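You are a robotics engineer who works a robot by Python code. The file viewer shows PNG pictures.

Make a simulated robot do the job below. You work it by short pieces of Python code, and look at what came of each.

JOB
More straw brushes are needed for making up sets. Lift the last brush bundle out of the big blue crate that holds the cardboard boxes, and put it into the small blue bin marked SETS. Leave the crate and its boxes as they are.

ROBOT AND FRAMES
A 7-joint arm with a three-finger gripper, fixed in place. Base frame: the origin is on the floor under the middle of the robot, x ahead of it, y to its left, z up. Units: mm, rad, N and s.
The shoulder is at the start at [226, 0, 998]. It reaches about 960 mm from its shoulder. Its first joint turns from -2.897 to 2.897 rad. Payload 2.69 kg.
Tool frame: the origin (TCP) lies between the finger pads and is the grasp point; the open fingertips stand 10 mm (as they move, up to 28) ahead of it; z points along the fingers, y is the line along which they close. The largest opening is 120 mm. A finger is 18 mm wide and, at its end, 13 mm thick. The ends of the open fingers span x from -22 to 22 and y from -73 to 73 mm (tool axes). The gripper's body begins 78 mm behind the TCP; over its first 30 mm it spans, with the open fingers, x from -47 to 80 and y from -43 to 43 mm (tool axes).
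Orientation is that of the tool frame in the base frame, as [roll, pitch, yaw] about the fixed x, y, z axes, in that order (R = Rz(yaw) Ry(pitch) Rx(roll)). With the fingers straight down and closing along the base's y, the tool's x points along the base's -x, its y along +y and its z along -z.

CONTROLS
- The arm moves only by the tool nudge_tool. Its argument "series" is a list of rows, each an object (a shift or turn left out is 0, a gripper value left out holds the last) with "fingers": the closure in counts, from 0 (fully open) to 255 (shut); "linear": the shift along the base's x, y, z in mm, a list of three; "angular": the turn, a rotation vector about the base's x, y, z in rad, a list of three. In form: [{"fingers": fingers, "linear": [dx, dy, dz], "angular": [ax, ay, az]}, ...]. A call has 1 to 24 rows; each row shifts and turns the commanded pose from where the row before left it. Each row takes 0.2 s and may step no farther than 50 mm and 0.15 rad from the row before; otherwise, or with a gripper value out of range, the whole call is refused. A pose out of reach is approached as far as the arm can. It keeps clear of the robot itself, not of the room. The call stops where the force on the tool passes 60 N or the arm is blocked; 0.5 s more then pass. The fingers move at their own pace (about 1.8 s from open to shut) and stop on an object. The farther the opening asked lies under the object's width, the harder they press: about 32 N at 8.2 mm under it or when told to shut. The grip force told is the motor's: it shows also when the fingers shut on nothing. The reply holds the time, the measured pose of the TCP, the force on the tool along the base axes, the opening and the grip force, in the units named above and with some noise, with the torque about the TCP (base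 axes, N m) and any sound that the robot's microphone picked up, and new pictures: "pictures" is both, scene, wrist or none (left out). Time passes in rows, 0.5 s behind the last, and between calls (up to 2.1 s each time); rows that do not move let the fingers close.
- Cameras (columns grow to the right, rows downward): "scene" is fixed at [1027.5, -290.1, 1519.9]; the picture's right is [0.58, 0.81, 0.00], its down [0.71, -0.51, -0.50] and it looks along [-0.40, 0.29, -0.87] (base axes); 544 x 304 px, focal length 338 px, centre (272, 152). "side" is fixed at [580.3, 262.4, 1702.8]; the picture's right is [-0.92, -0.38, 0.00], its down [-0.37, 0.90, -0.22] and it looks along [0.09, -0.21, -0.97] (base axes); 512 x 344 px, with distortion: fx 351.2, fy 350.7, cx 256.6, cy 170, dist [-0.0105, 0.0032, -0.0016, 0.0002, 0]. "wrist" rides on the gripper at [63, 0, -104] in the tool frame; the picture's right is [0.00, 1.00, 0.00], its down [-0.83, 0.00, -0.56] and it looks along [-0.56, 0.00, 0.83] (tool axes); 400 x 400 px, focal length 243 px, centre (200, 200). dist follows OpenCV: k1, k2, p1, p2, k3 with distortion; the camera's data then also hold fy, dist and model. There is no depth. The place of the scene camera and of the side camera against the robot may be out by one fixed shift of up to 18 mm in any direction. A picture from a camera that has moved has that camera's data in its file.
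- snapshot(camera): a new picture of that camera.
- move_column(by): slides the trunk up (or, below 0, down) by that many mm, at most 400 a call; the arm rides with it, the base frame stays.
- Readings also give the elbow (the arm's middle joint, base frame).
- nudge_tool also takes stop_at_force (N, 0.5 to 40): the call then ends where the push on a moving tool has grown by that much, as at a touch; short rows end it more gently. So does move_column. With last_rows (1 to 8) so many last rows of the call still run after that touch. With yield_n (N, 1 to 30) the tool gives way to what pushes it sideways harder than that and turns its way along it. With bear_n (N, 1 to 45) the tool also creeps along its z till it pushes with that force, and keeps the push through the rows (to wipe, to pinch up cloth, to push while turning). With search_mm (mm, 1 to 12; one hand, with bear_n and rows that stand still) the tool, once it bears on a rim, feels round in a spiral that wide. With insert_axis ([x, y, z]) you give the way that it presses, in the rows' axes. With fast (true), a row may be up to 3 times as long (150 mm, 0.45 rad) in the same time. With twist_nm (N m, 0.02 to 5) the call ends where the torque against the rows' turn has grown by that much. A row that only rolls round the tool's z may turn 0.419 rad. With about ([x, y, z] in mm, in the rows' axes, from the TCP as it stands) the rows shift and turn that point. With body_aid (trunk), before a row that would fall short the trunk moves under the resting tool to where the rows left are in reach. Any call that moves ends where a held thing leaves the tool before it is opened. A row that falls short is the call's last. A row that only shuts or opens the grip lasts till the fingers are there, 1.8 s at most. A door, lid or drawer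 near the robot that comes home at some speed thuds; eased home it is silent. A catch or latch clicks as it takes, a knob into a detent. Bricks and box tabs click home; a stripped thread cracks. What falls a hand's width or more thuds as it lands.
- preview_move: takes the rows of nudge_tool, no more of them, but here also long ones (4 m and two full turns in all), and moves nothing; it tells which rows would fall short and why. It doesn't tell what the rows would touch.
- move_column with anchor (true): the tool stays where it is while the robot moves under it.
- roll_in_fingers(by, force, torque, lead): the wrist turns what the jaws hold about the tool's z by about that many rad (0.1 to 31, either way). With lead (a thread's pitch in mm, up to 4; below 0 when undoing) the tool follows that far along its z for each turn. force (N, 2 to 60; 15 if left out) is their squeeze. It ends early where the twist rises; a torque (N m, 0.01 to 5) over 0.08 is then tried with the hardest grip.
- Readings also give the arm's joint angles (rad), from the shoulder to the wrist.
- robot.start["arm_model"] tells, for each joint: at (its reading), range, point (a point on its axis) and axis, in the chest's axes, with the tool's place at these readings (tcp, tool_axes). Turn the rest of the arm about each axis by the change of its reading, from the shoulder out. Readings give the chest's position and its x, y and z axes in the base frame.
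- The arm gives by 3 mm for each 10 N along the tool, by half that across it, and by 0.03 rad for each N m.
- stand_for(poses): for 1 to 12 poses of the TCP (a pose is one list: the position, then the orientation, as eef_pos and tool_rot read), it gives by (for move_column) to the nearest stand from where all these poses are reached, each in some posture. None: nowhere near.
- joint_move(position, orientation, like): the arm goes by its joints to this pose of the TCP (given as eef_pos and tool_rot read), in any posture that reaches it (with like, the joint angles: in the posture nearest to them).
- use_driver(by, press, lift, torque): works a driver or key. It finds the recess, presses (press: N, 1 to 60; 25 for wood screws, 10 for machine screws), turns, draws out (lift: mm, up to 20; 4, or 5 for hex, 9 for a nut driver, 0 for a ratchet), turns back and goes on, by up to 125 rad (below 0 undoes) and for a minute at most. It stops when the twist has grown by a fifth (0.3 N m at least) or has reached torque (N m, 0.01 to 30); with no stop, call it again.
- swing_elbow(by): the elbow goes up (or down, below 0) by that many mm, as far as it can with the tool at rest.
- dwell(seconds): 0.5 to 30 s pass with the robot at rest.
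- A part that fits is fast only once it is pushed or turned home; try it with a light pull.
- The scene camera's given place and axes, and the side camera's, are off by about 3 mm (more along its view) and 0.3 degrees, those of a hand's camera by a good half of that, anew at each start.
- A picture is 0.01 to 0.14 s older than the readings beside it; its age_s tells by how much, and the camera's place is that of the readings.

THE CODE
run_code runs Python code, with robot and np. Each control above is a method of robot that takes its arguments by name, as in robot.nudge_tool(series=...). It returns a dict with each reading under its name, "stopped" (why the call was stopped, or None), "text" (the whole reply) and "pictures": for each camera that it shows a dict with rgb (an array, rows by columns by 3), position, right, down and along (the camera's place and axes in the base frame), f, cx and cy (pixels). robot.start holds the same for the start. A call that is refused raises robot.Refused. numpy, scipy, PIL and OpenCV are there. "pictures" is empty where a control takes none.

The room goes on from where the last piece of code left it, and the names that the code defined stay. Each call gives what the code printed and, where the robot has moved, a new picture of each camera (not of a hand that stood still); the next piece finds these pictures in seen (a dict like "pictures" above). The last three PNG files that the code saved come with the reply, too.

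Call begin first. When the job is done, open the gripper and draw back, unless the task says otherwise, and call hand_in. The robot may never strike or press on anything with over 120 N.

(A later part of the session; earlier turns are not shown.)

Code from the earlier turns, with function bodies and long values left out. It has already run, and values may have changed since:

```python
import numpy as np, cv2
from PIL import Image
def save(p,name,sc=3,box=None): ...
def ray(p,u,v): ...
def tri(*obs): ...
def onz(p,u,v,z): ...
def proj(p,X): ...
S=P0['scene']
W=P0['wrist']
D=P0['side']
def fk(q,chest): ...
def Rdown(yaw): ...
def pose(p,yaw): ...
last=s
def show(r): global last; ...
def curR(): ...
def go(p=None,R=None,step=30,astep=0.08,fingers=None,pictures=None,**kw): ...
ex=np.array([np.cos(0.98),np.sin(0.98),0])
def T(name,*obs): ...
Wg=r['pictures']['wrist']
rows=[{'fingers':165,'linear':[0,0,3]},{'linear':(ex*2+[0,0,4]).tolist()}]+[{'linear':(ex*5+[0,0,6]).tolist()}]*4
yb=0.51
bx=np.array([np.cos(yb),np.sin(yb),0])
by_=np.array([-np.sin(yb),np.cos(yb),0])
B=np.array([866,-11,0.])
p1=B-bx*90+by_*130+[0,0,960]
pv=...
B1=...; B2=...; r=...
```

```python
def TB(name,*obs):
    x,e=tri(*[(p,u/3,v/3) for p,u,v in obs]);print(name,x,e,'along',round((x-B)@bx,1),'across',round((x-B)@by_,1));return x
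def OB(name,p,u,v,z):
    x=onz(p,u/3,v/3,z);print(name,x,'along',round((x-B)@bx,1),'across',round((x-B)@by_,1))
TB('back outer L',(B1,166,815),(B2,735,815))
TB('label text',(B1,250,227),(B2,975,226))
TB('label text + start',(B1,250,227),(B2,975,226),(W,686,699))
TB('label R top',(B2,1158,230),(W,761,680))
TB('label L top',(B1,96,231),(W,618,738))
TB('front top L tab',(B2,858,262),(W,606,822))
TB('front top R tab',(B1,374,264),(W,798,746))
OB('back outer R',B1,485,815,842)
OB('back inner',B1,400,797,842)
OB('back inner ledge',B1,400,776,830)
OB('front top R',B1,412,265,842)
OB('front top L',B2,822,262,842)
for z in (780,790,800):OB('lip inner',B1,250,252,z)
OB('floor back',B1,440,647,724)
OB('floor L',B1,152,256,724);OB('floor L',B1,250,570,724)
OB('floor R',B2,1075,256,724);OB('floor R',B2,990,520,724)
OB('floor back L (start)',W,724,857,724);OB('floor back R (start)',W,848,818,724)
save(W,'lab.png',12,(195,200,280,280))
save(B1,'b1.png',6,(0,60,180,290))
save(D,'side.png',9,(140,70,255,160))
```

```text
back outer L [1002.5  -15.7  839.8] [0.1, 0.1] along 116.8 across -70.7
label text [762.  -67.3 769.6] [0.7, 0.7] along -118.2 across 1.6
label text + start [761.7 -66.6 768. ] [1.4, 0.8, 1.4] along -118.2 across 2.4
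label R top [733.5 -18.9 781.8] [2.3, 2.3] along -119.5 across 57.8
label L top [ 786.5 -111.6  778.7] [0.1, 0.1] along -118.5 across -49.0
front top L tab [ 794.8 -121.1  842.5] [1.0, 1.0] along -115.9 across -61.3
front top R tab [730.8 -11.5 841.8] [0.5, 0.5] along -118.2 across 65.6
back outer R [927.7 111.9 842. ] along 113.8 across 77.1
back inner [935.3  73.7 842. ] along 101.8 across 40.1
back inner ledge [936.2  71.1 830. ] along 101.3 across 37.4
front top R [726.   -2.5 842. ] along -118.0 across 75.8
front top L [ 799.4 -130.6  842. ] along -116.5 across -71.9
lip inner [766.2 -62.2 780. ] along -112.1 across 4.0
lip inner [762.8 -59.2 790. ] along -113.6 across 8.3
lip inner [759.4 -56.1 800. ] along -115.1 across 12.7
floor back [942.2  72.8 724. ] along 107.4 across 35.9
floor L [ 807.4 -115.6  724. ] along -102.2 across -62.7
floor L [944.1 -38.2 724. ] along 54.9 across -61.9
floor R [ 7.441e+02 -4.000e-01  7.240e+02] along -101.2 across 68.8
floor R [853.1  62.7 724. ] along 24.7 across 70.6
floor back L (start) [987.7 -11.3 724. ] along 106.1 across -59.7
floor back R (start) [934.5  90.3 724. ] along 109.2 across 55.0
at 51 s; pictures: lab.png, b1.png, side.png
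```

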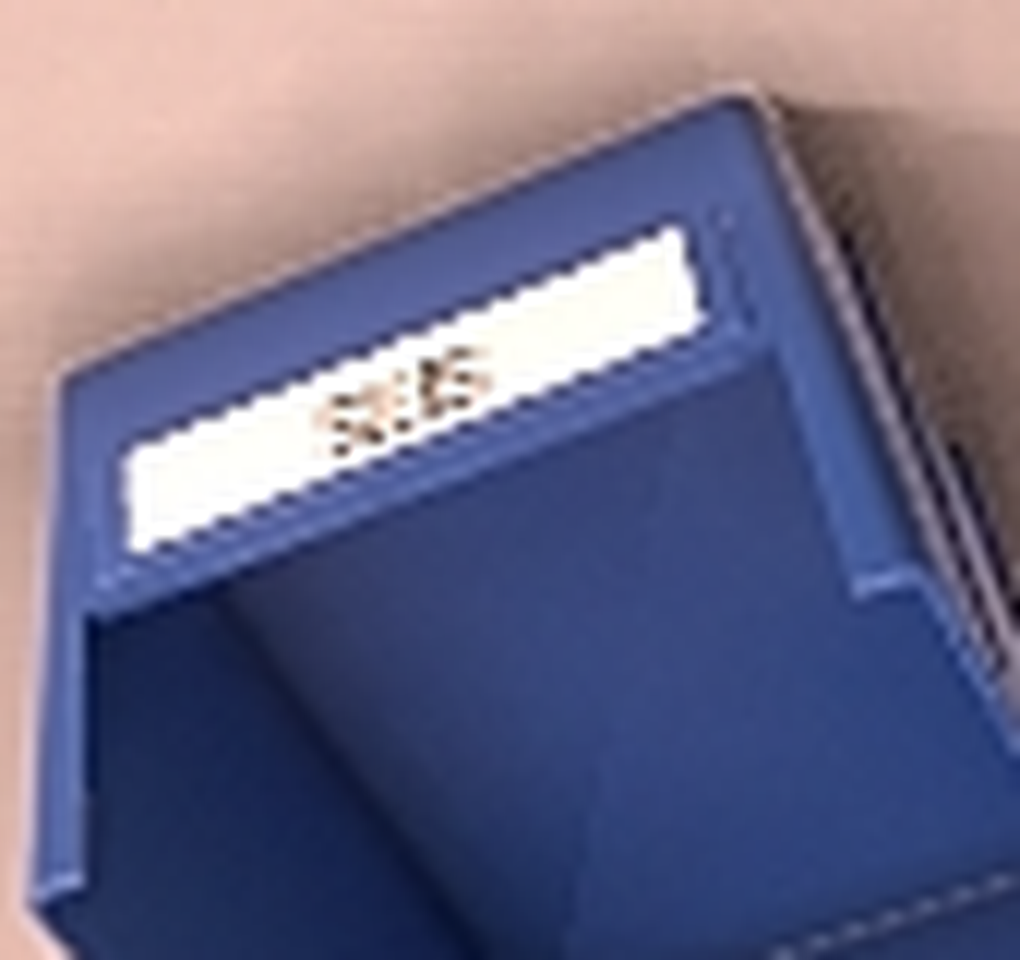

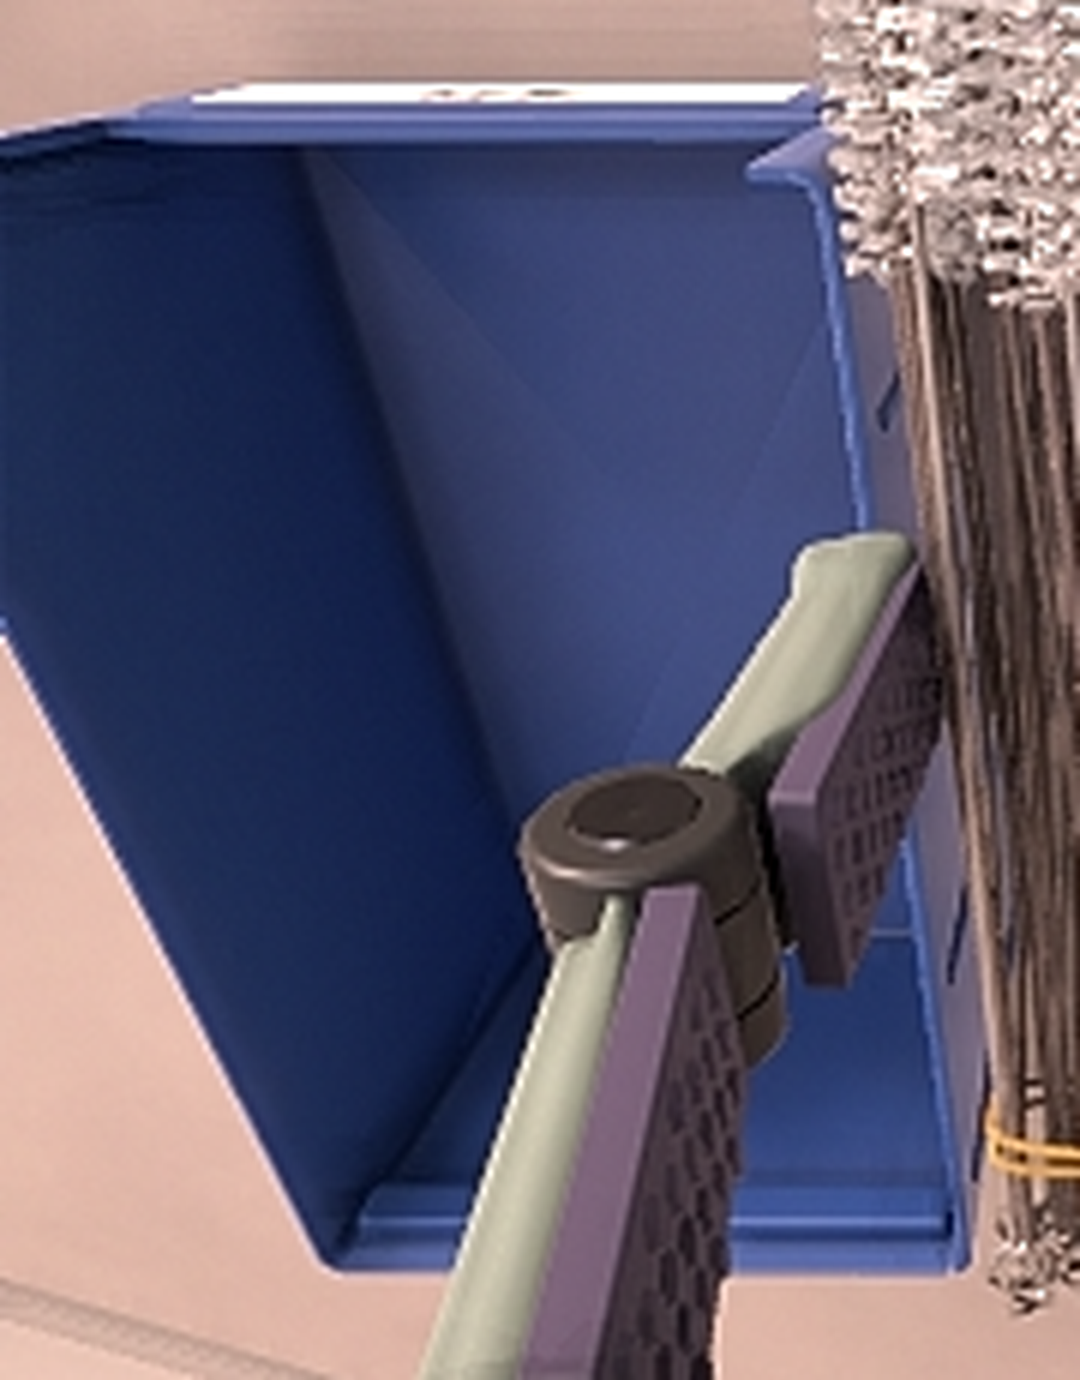

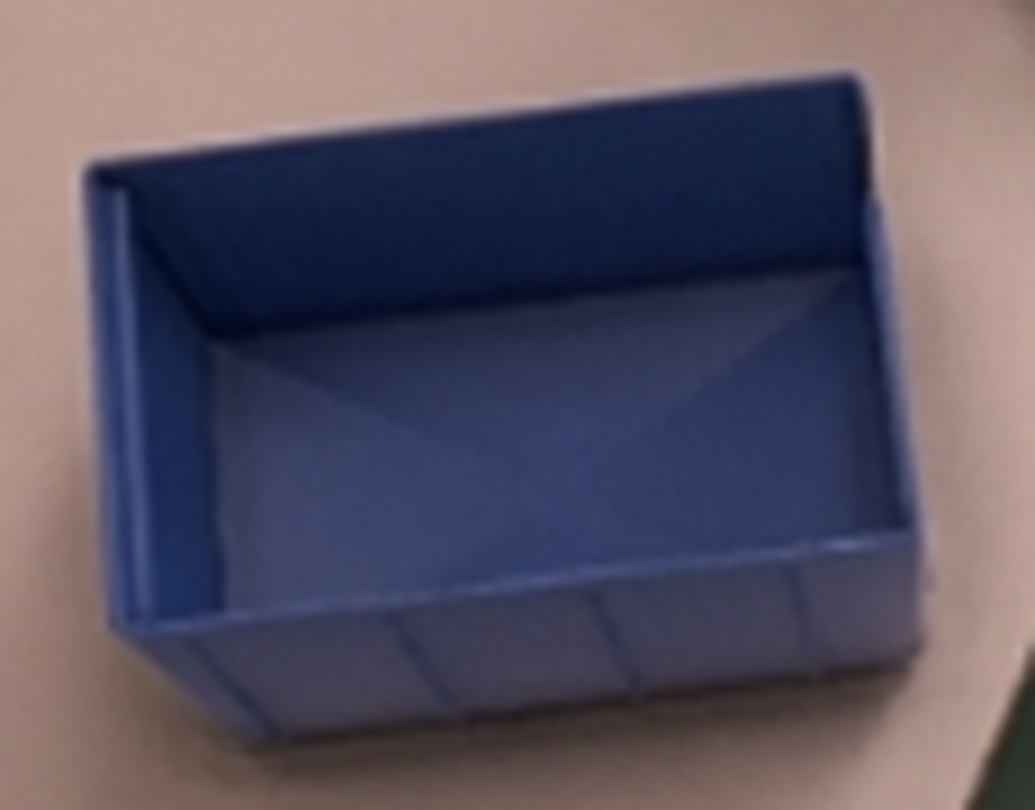

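```python
for z in (208,215,222):
    x=onz(Wg,200,843/3,z);print('handle end rel TCP',z,round((x-np.array([485.1,316.4,0]))@ex,1))
tgt=B+bx*(-7)+by_*2
r=go([tgt[0],tgt[1],950],Rdown(yb),step=18)
r=go([tgt[0],tgt[1],885],Rdown(yb),step=12)
r=robot.nudge_tool(series=[{},{}],pictures='both');show(r);B3=r['pictures']['wrist'];save(B3,'b3.png',3)
e=np.array(r['eef_pos']);print((e-B)@bx,(e-B)@by_)
save(r['pictures']['scene'],'sc.png',6,(250,110,420,270))
save(robot.snapshot(camera='side')['pictures']['side'],'side.png',6,(120,30,290,170))
```

```text
handle end rel TCP 208 103.2
handle end rel TCP 215 94.2
handle end rel TCP 222 85.1
{'stopped': None, 'eef_pos': [857.8, -9.2, 950.3], 'tool_rot': [3.14, -0.001, -2.63], 'wrist_force': [0.1, -0.5, -1.4], 'torque': [0.0, 0.01, 0.0], 'width': 53.2, 'grip_force': 30.2, 'joint angles': [-0.534, 1.915, 1.593, 1.049, 1.26, 1.723, 2.096], 'elbow': [537.4, 140.5, 1121.0], 'trunk travel left (down, up)': [-576.0, 37.0]}
{'stopped': None, 'eef_pos': [858.7, -13.1, 884.0], 'tool_rot': [-3.137, -0.001, -2.641], 'wrist_force': [1.2, 0.0, 0.0], 'torque': [-0.01, -0.02, 0.0], 'width': 53.2, 'grip_force': 30.9, 'joint angles': [-0.565, 1.831, 1.63, 1.152, 1.309, 1.618, 2.056], 'elbow': [539.2, 158.8, 1094.8], 'trunk travel left (down, up)': [-576.0, 37.0]}
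{'stopped': None, 'eef_pos': [858.8, -13.3, 884.1], 'tool_rot': [-3.136, -0.001, -2.641], 'wrist_force': [0.1, -1.1, -1.3], 'torque': [0.03, -0.04, 0.0], 'width': 53.2, 'grip_force': 30.7, 'joint angles': [-0.565, 1.831, 1.63, 1.15, 1.309, 1.618, 2.056], 'elbow': [539.2, 158.8, 1094.8], 'trunk travel left (down, up)': [-576.0, 37.0]}
-7.406568122880136 1.5075638099717272
at 55 s; pictures: scene, wrist, side, b3.png, sc.png, side.png
```

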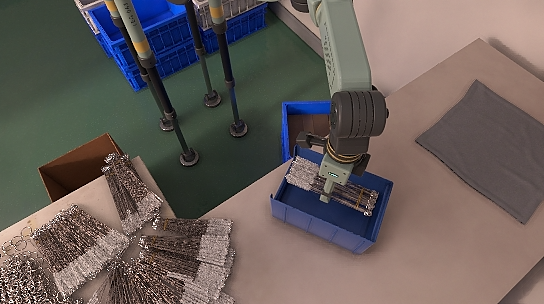

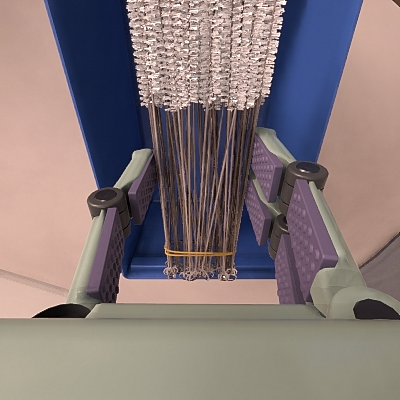

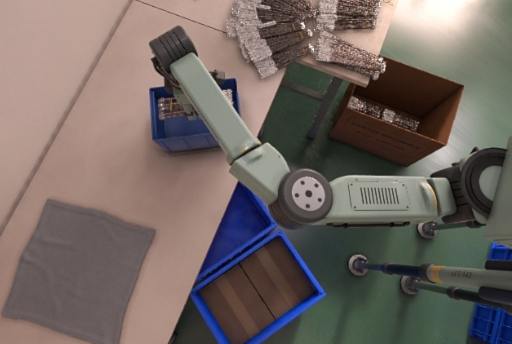

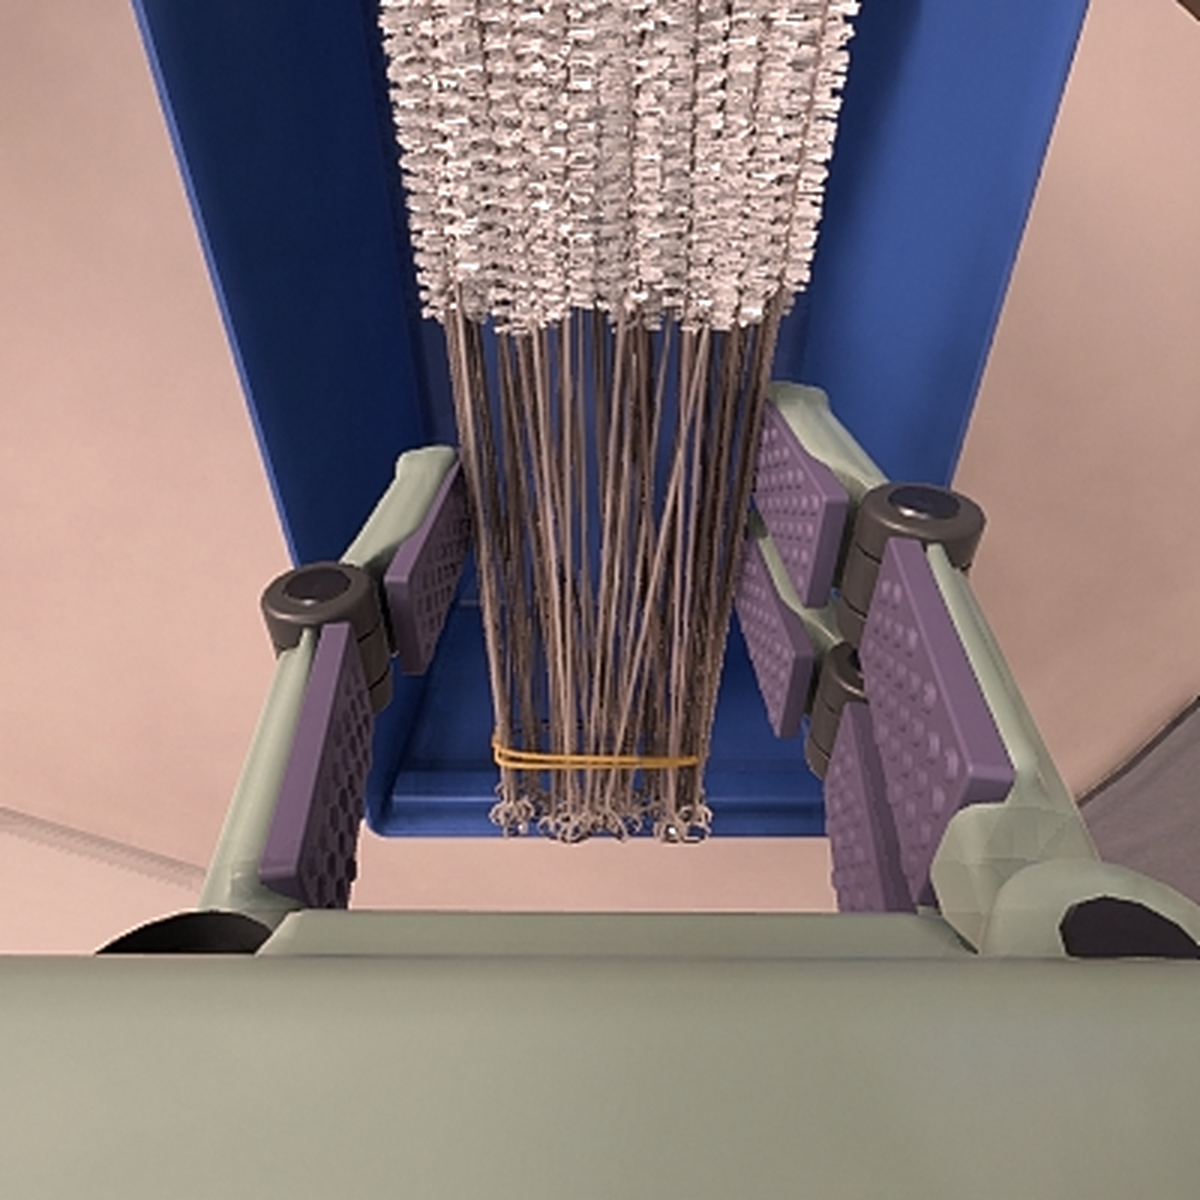

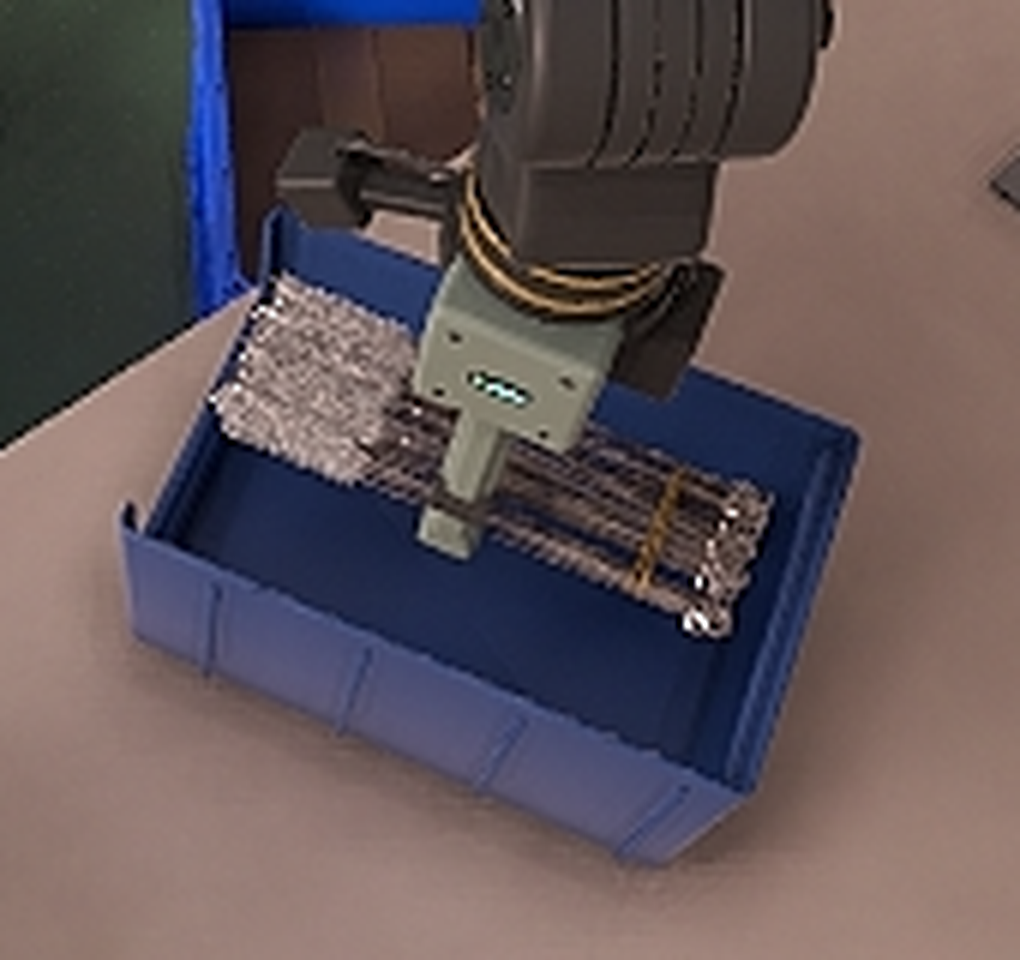

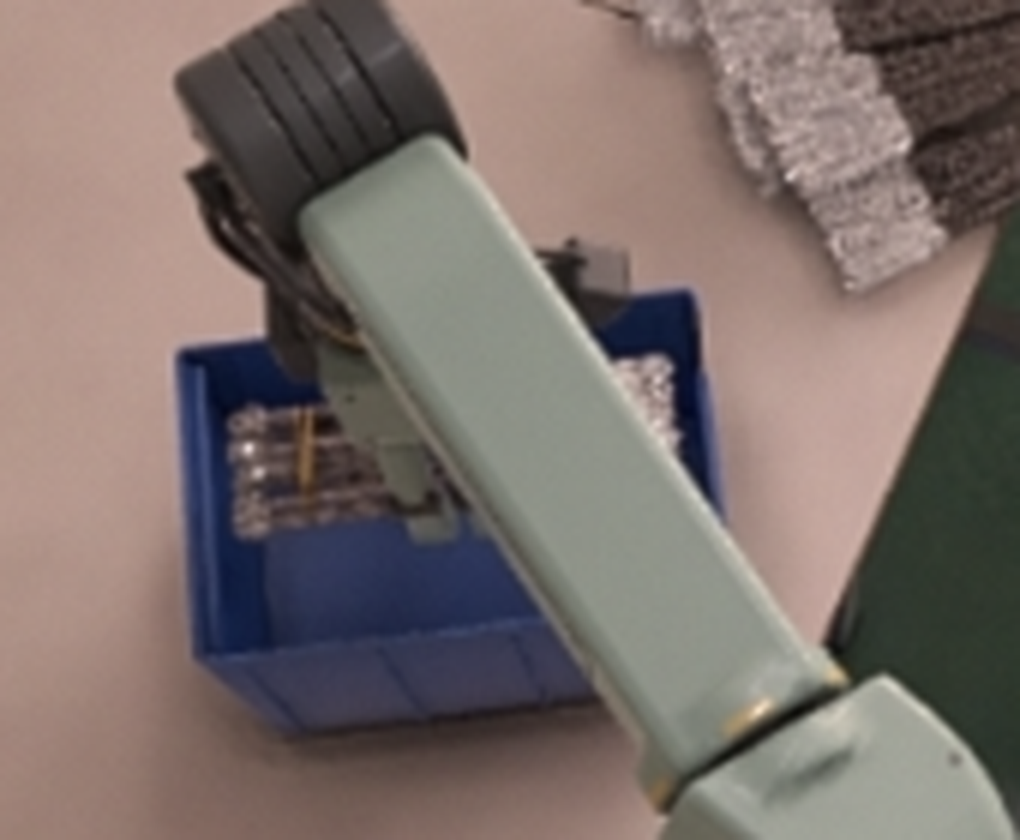

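```python
r=go([tgt[0],tgt[1],835],Rdown(yb),step=4,stop_at_force=3.5,pictures='wrist')
save(r['pictures']['wrist'],'w1.png',2)
if not r['stopped']:
    r=go([tgt[0],tgt[1],785],Rdown(yb),step=4,stop_at_force=3.5,pictures='both')
    save(r['pictures']['wrist'],'w2.png',2);save(r['pictures']['scene'],'sc.png',6,(250,110,420,270))
```

```text
{'stopped': None, 'eef_pos': [859.5, -13.9, 834.3], 'tool_rot': [-3.141, 0.008, -2.632], 'wrist_force': [-0.3, 0.4, -0.7], 'torque': [0.01, -0.02, 0.03], 'width': 53.2, 'grip_force': 30.8, 'joint angles': [-0.572, 1.77, 1.672, 1.19, 1.356, 1.548, 2.026], 'elbow': [542.1, 162.3, 1065.0], 'trunk travel left (down, up)': [-576.0, 37.0]}
{'stopped': None, 'eef_pos': [859.8, -13.6, 786.1], 'tool_rot': [3.137, -0.001, -2.633], 'wrist_force': [0.4, -0.2, -1.2], 'torque': [0.01, 0.03, -0.06], 'width': 53.2, 'grip_force': 30.1, 'joint angles': [-0.572, 1.705, 1.712, 1.201, 1.393, 1.492, 2.019], 'elbow': [543.0, 165.1, 1045.6], 'trunk travel left (down, up)': [-576.0, 37.0]}
at 61 s; pictures: scene, wrist, side, w1.png, w2.png, sc.png
```

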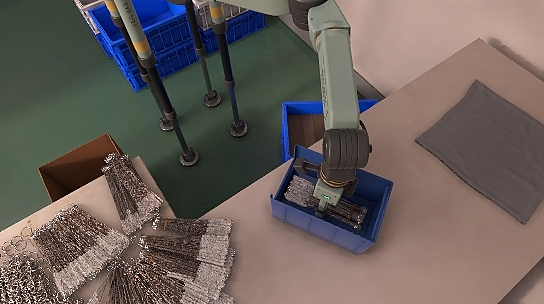

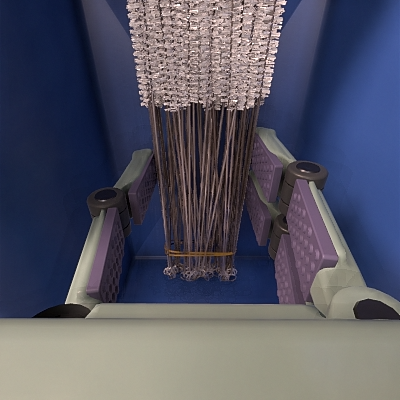

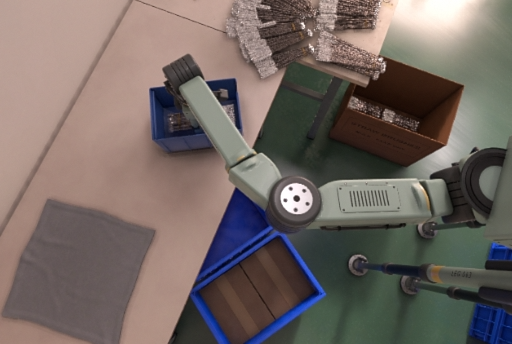

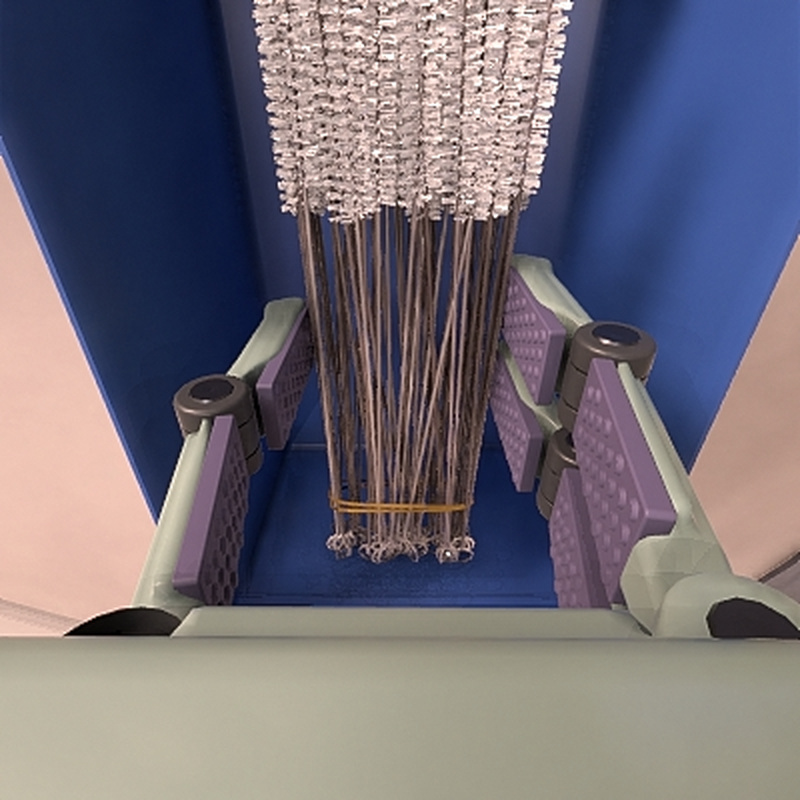

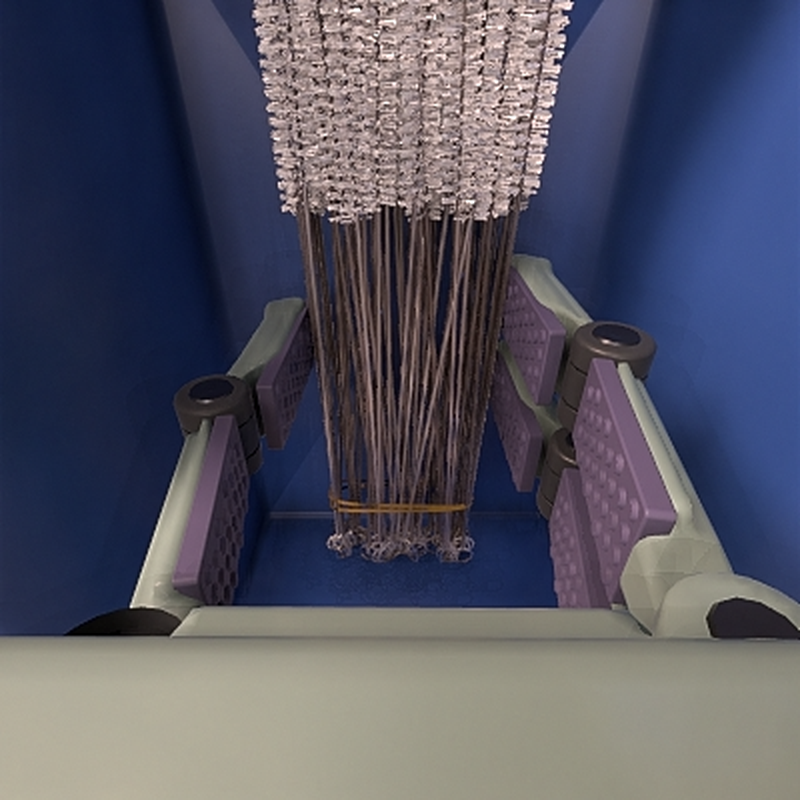

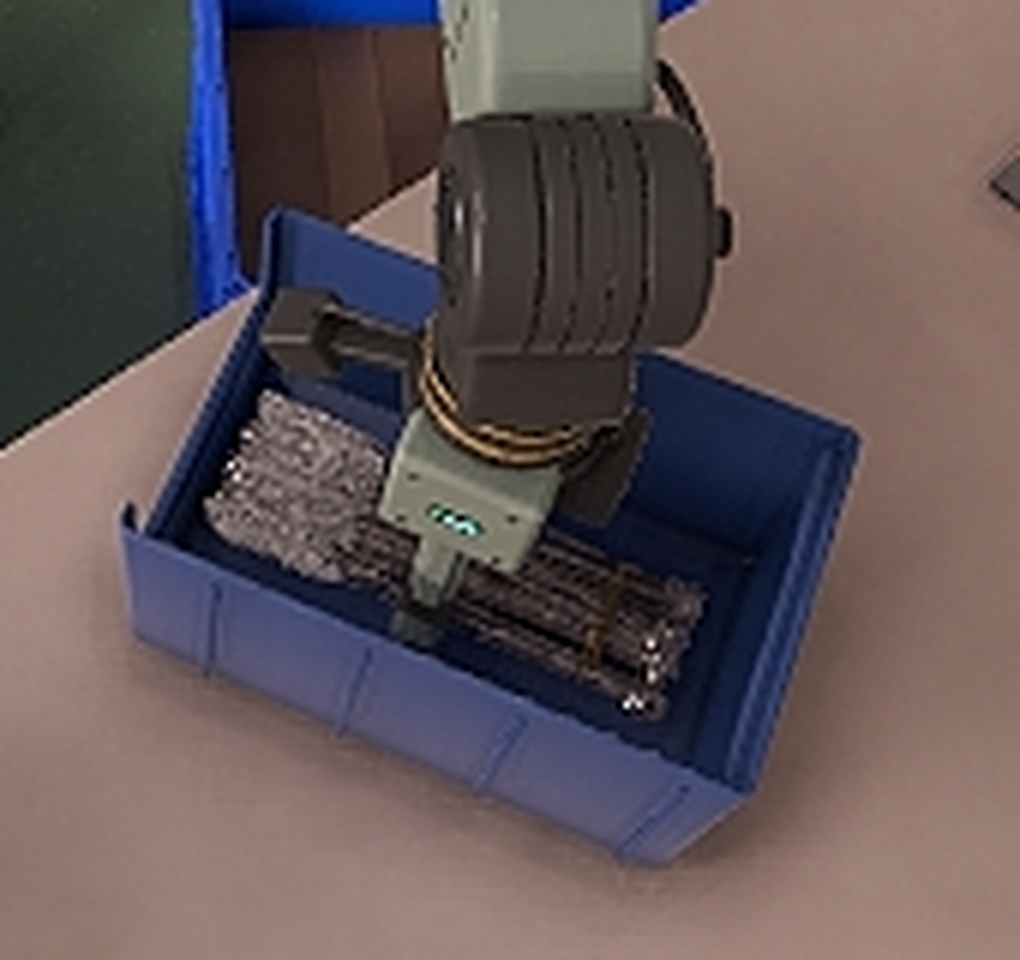

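```python
rows=[{'linear':(bx*0.6+[0,0,-4]).tolist()}]*5+[{'linear':[0,0,-1.5]}]*14
r=robot.nudge_tool(series=rows,stop_at_force=3,pictures='both');show(r)
save(r['pictures']['wrist'],'w2.png',2);save(r['pictures']['scene'],'sc.png',6,(250,110,420,270))
r=robot.dwell(seconds=0.6);show(r)
```

```text
{'stopped': "stopped in row 17: the force on the tool changed by as much as was asked; the commanded pose now lies on the row's line, as far along as the tool got", 'eef_pos': [859.9, -11.6, 752.6], 'tool_rot': [3.139, 0.0, -2.633], 'wrist_force': [0.0, -0.1, 0.6], 'torque': [0.06, -0.12, 0.02], 'width': 53.2, 'grip_force': 30.7, 'joint angles': [-0.565, 1.66, 1.742, 1.192, 1.424, 1.447, 2.023], 'elbow': [547.6, 159.9, 1027.8], 'trunk travel left (down, up)': [-578.0, 35.0]}
{'stopped': None, 'eef_pos': [859.8, -11.6, 752.6], 'tool_rot': [3.139, 0.0, -2.633], 'wrist_force': [0.6, 0.5, -0.4], 'torque': [0.0, -0.13, -0.04], 'width': 53.2, 'grip_force': 30.6, 'joint angles': [-0.565, 1.66, 1.742, 1.192, 1.424, 1.447, 2.023], 'elbow': [547.6, 159.9, 1027.8], 'trunk travel left (down, up)': [-578.0, 35.0]}
at 66 s; pictures: scene, wrist, side, w2.png, sc.png
```

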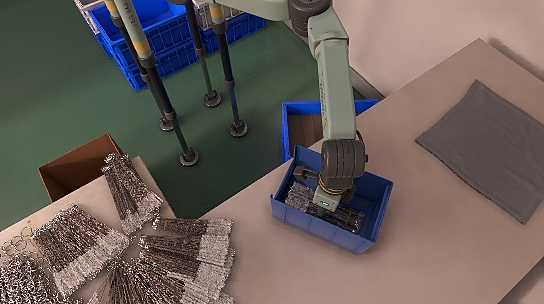

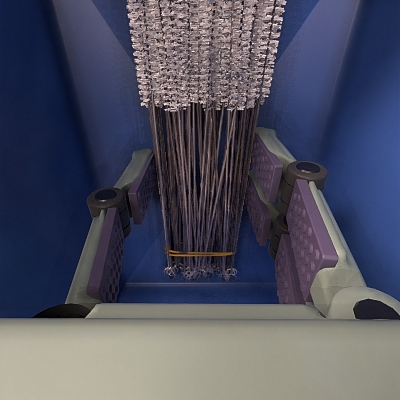

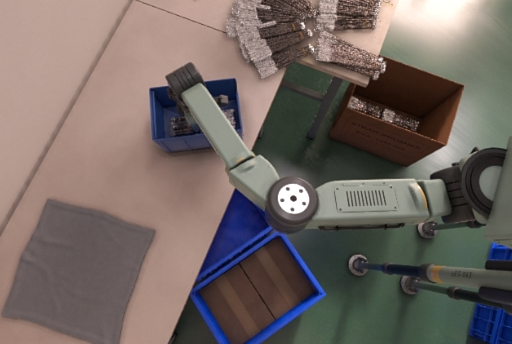

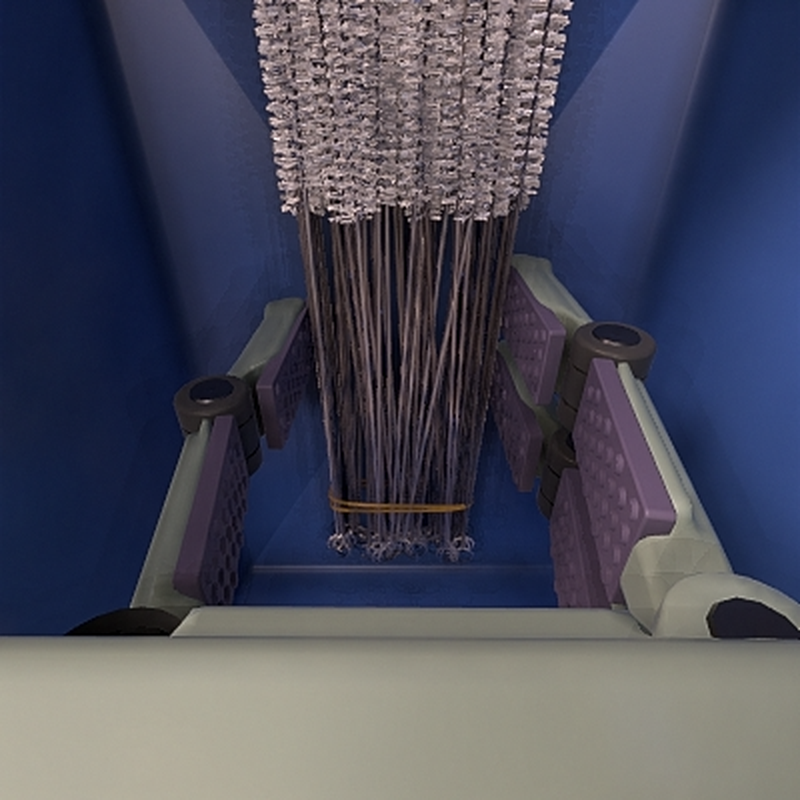

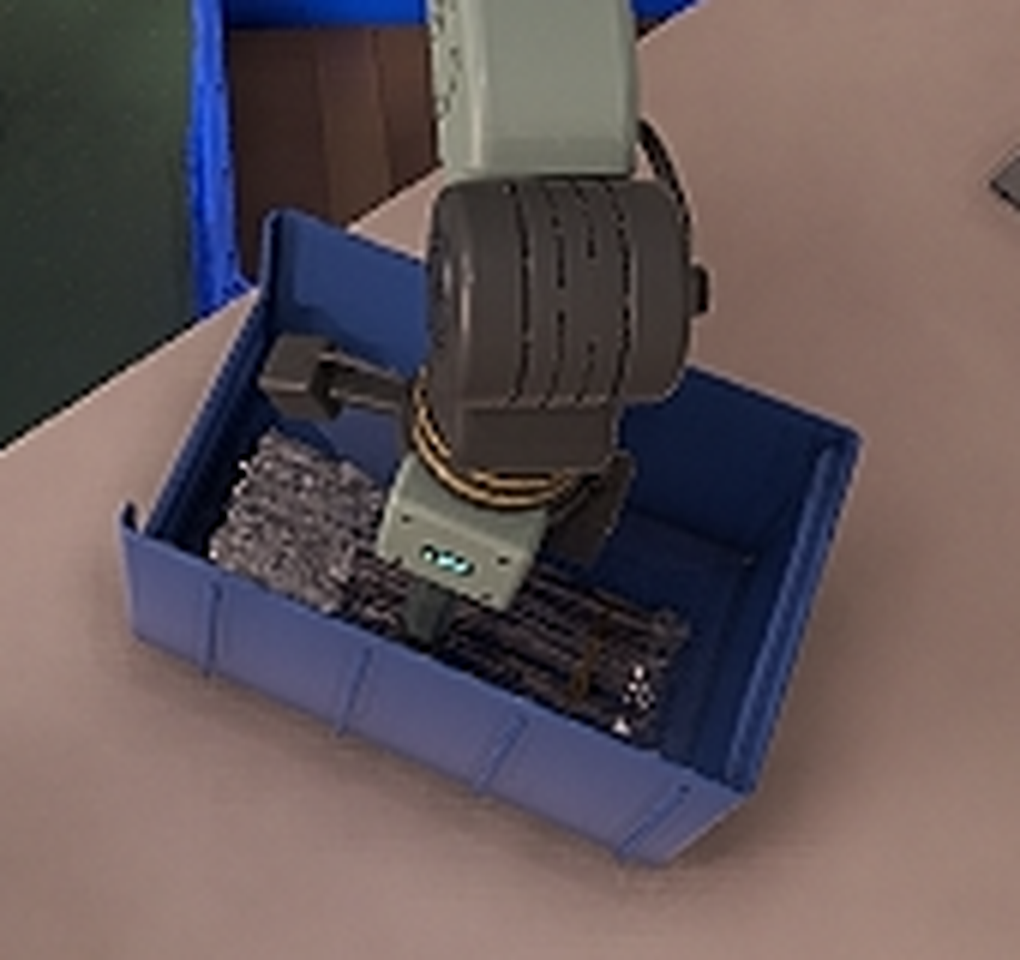

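```python
r=robot.nudge_tool(series=[{'fingers':135},{},{'fingers':110},{},{}],pictures='wrist');show(r)
p=np.array(r['eef_pos'])
r=go(p+[0,0,40],None,step=4,stop_at_force=4,pictures='wrist');save(r['pictures']['wrist'],'w1.png',2)
if not r['stopped']:
    r=go([p[0],p[1],950],None,step=14,pictures='wrist');save(r['pictures']['wrist'],'w2.png',2)
```

```text
{'stopped': None, 'eef_pos': [860.0, -12.0, 751.8], 'tool_rot': [3.139, 0.0, -2.633], 'wrist_force': [0.5, 0.6, -0.7], 'torque': [-0.02, -0.02, 0.03], 'width': 68.5, 'grip_force': 0.0, 'joint angles': [-0.567, 1.66, 1.742, 1.196, 1.424, 1.447, 2.021], 'elbow': [544.4, 165.0, 1027.2], 'trunk travel left (down, up)': [-578.0, 35.0]}
{'stopped': None, 'eef_pos': [861.1, -11.2, 790.7], 'tool_rot': [3.139, 0.0, -2.633], 'wrist_force': [0.3, -1.4, -0.4], 'torque': [0.0, 0.01, 0.0], 'width': 68.5, 'grip_force': 0.1, 'joint angles': [-0.569, 1.71, 1.707, 1.189, 1.391, 1.499, 2.028], 'elbow': [547.5, 163.0, 1044.7], 'trunk travel left (down, up)': [-578.0, 35.0]}
{'stopped': None, 'eef_pos': [859.6, -13.8, 951.0], 'tool_rot': [3.139, 0.0, -2.633], 'wrist_force': [0.6, -0.2, -0.4], 'torque': [-0.01, 0.02, -0.02], 'width': 68.5, 'grip_force': 0.1, 'joint angles': [-0.522, 1.906, 1.583, 1.037, 1.274, 1.73, 2.094], 'elbow': [535.6, 140.6, 1118.8], 'trunk travel left (down, up)': [-578.0, 35.0]}
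at 73 s; pictures: scene, wrist, side, w1.png, w2.png
```

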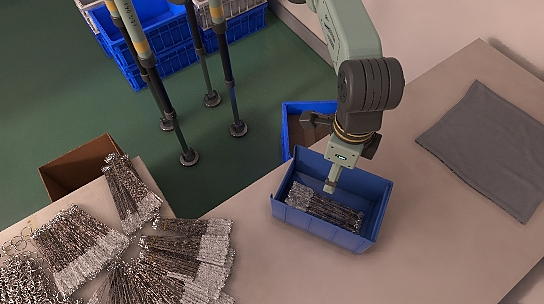

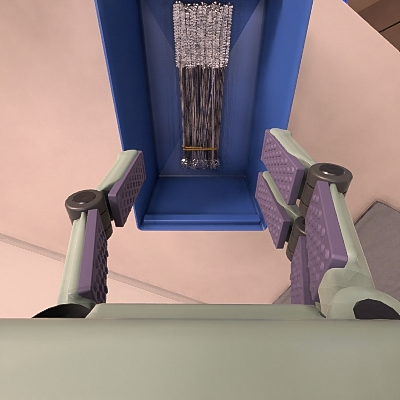

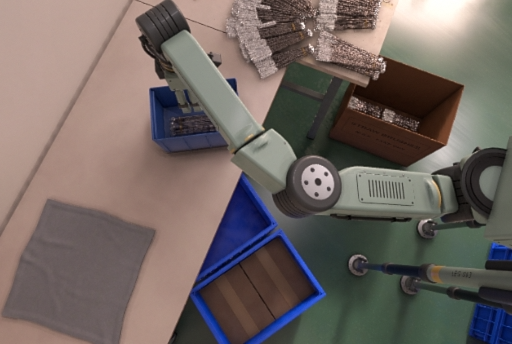

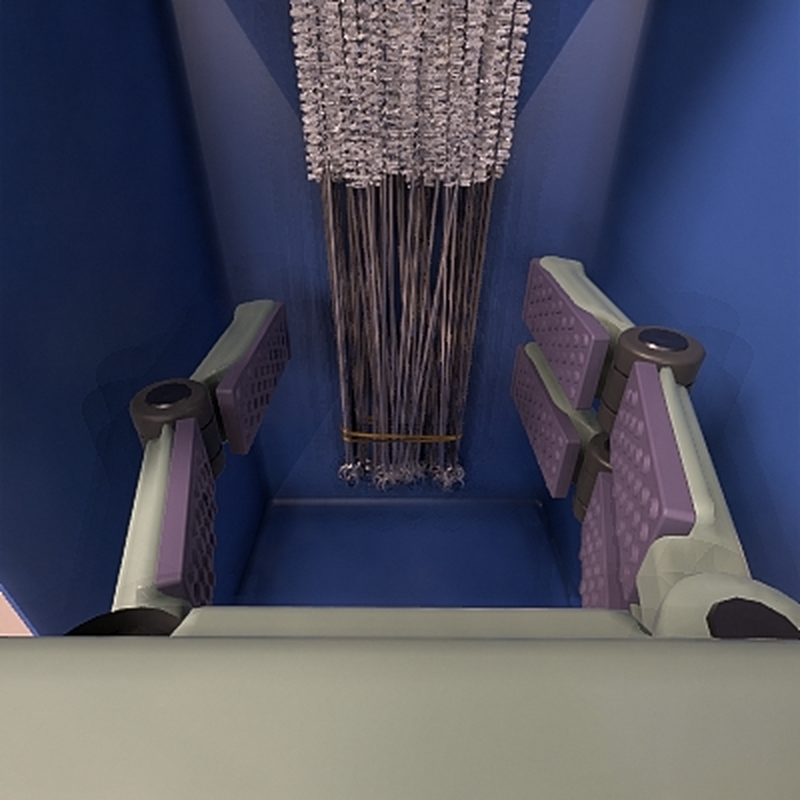

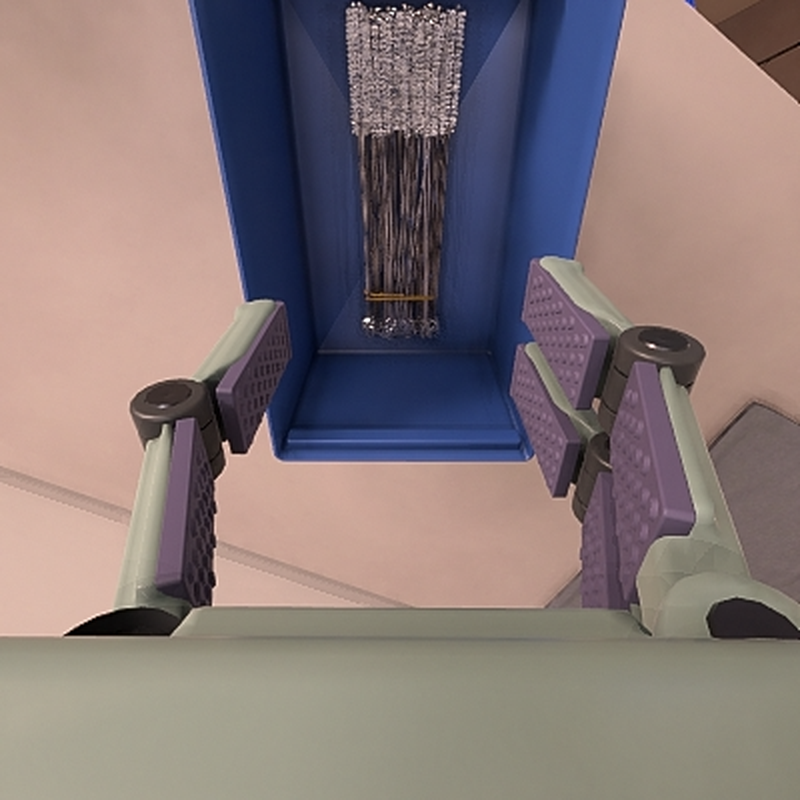

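```python
r=go([493,-124,1036],Rdown(0),step=25,fingers=0)
r=robot.nudge_tool(series=[{}]*4,pictures='both');show(r)
sd=robot.snapshot(camera='side')['pictures']['side']
for n,a,b in [('c_side',D,sd),('c_scene',S,r['pictures']['scene']),('c_wrist',W,r['pictures']['wrist'])]:
    im=Image.fromarray(np.hstack([a['rgb'],b['rgb']]));im.resize((int(im.width*1.7),int(im.height*1.7)),Image.LANCZOS).save(n+'.png')
```

```text
{'stopped': None, 'eef_pos': [489.9, -123.3, 1035.9], 'tool_rot': [3.136, -0.003, -3.135], 'wrist_force': [0.5, 0.2, 0.4], 'torque': [-0.02, -0.01, -0.02], 'width': 120.0, 'grip_force': 0.0, 'joint angles': [-0.881, 2.03, 0.929, 2.169, 0.82, 1.77, 1.616], 'elbow': [445.3, 222.4, 1177.1], 'trunk travel left (down, up)': [-578.0, 35.0]}
{'stopped': None, 'eef_pos': [490.1, -122.9, 1035.7], 'tool_rot': [3.14, -0.005, -3.138], 'wrist_force': [-0.2, -0.4, 0.0], 'torque': [-0.01, 0.0, 0.02], 'width': 120.0, 'grip_force': 0.0, 'joint angles': [-0.883, 2.026, 0.93, 2.168, 0.819, 1.77, 1.618], 'elbow': [446.6, 224.0, 1177.1], 'trunk travel left (down, up)': [-578.0, 35.0]}
at 77 s; pictures: scene, wrist, side, c_side.png, c_scene.png, c_wrist.png
```

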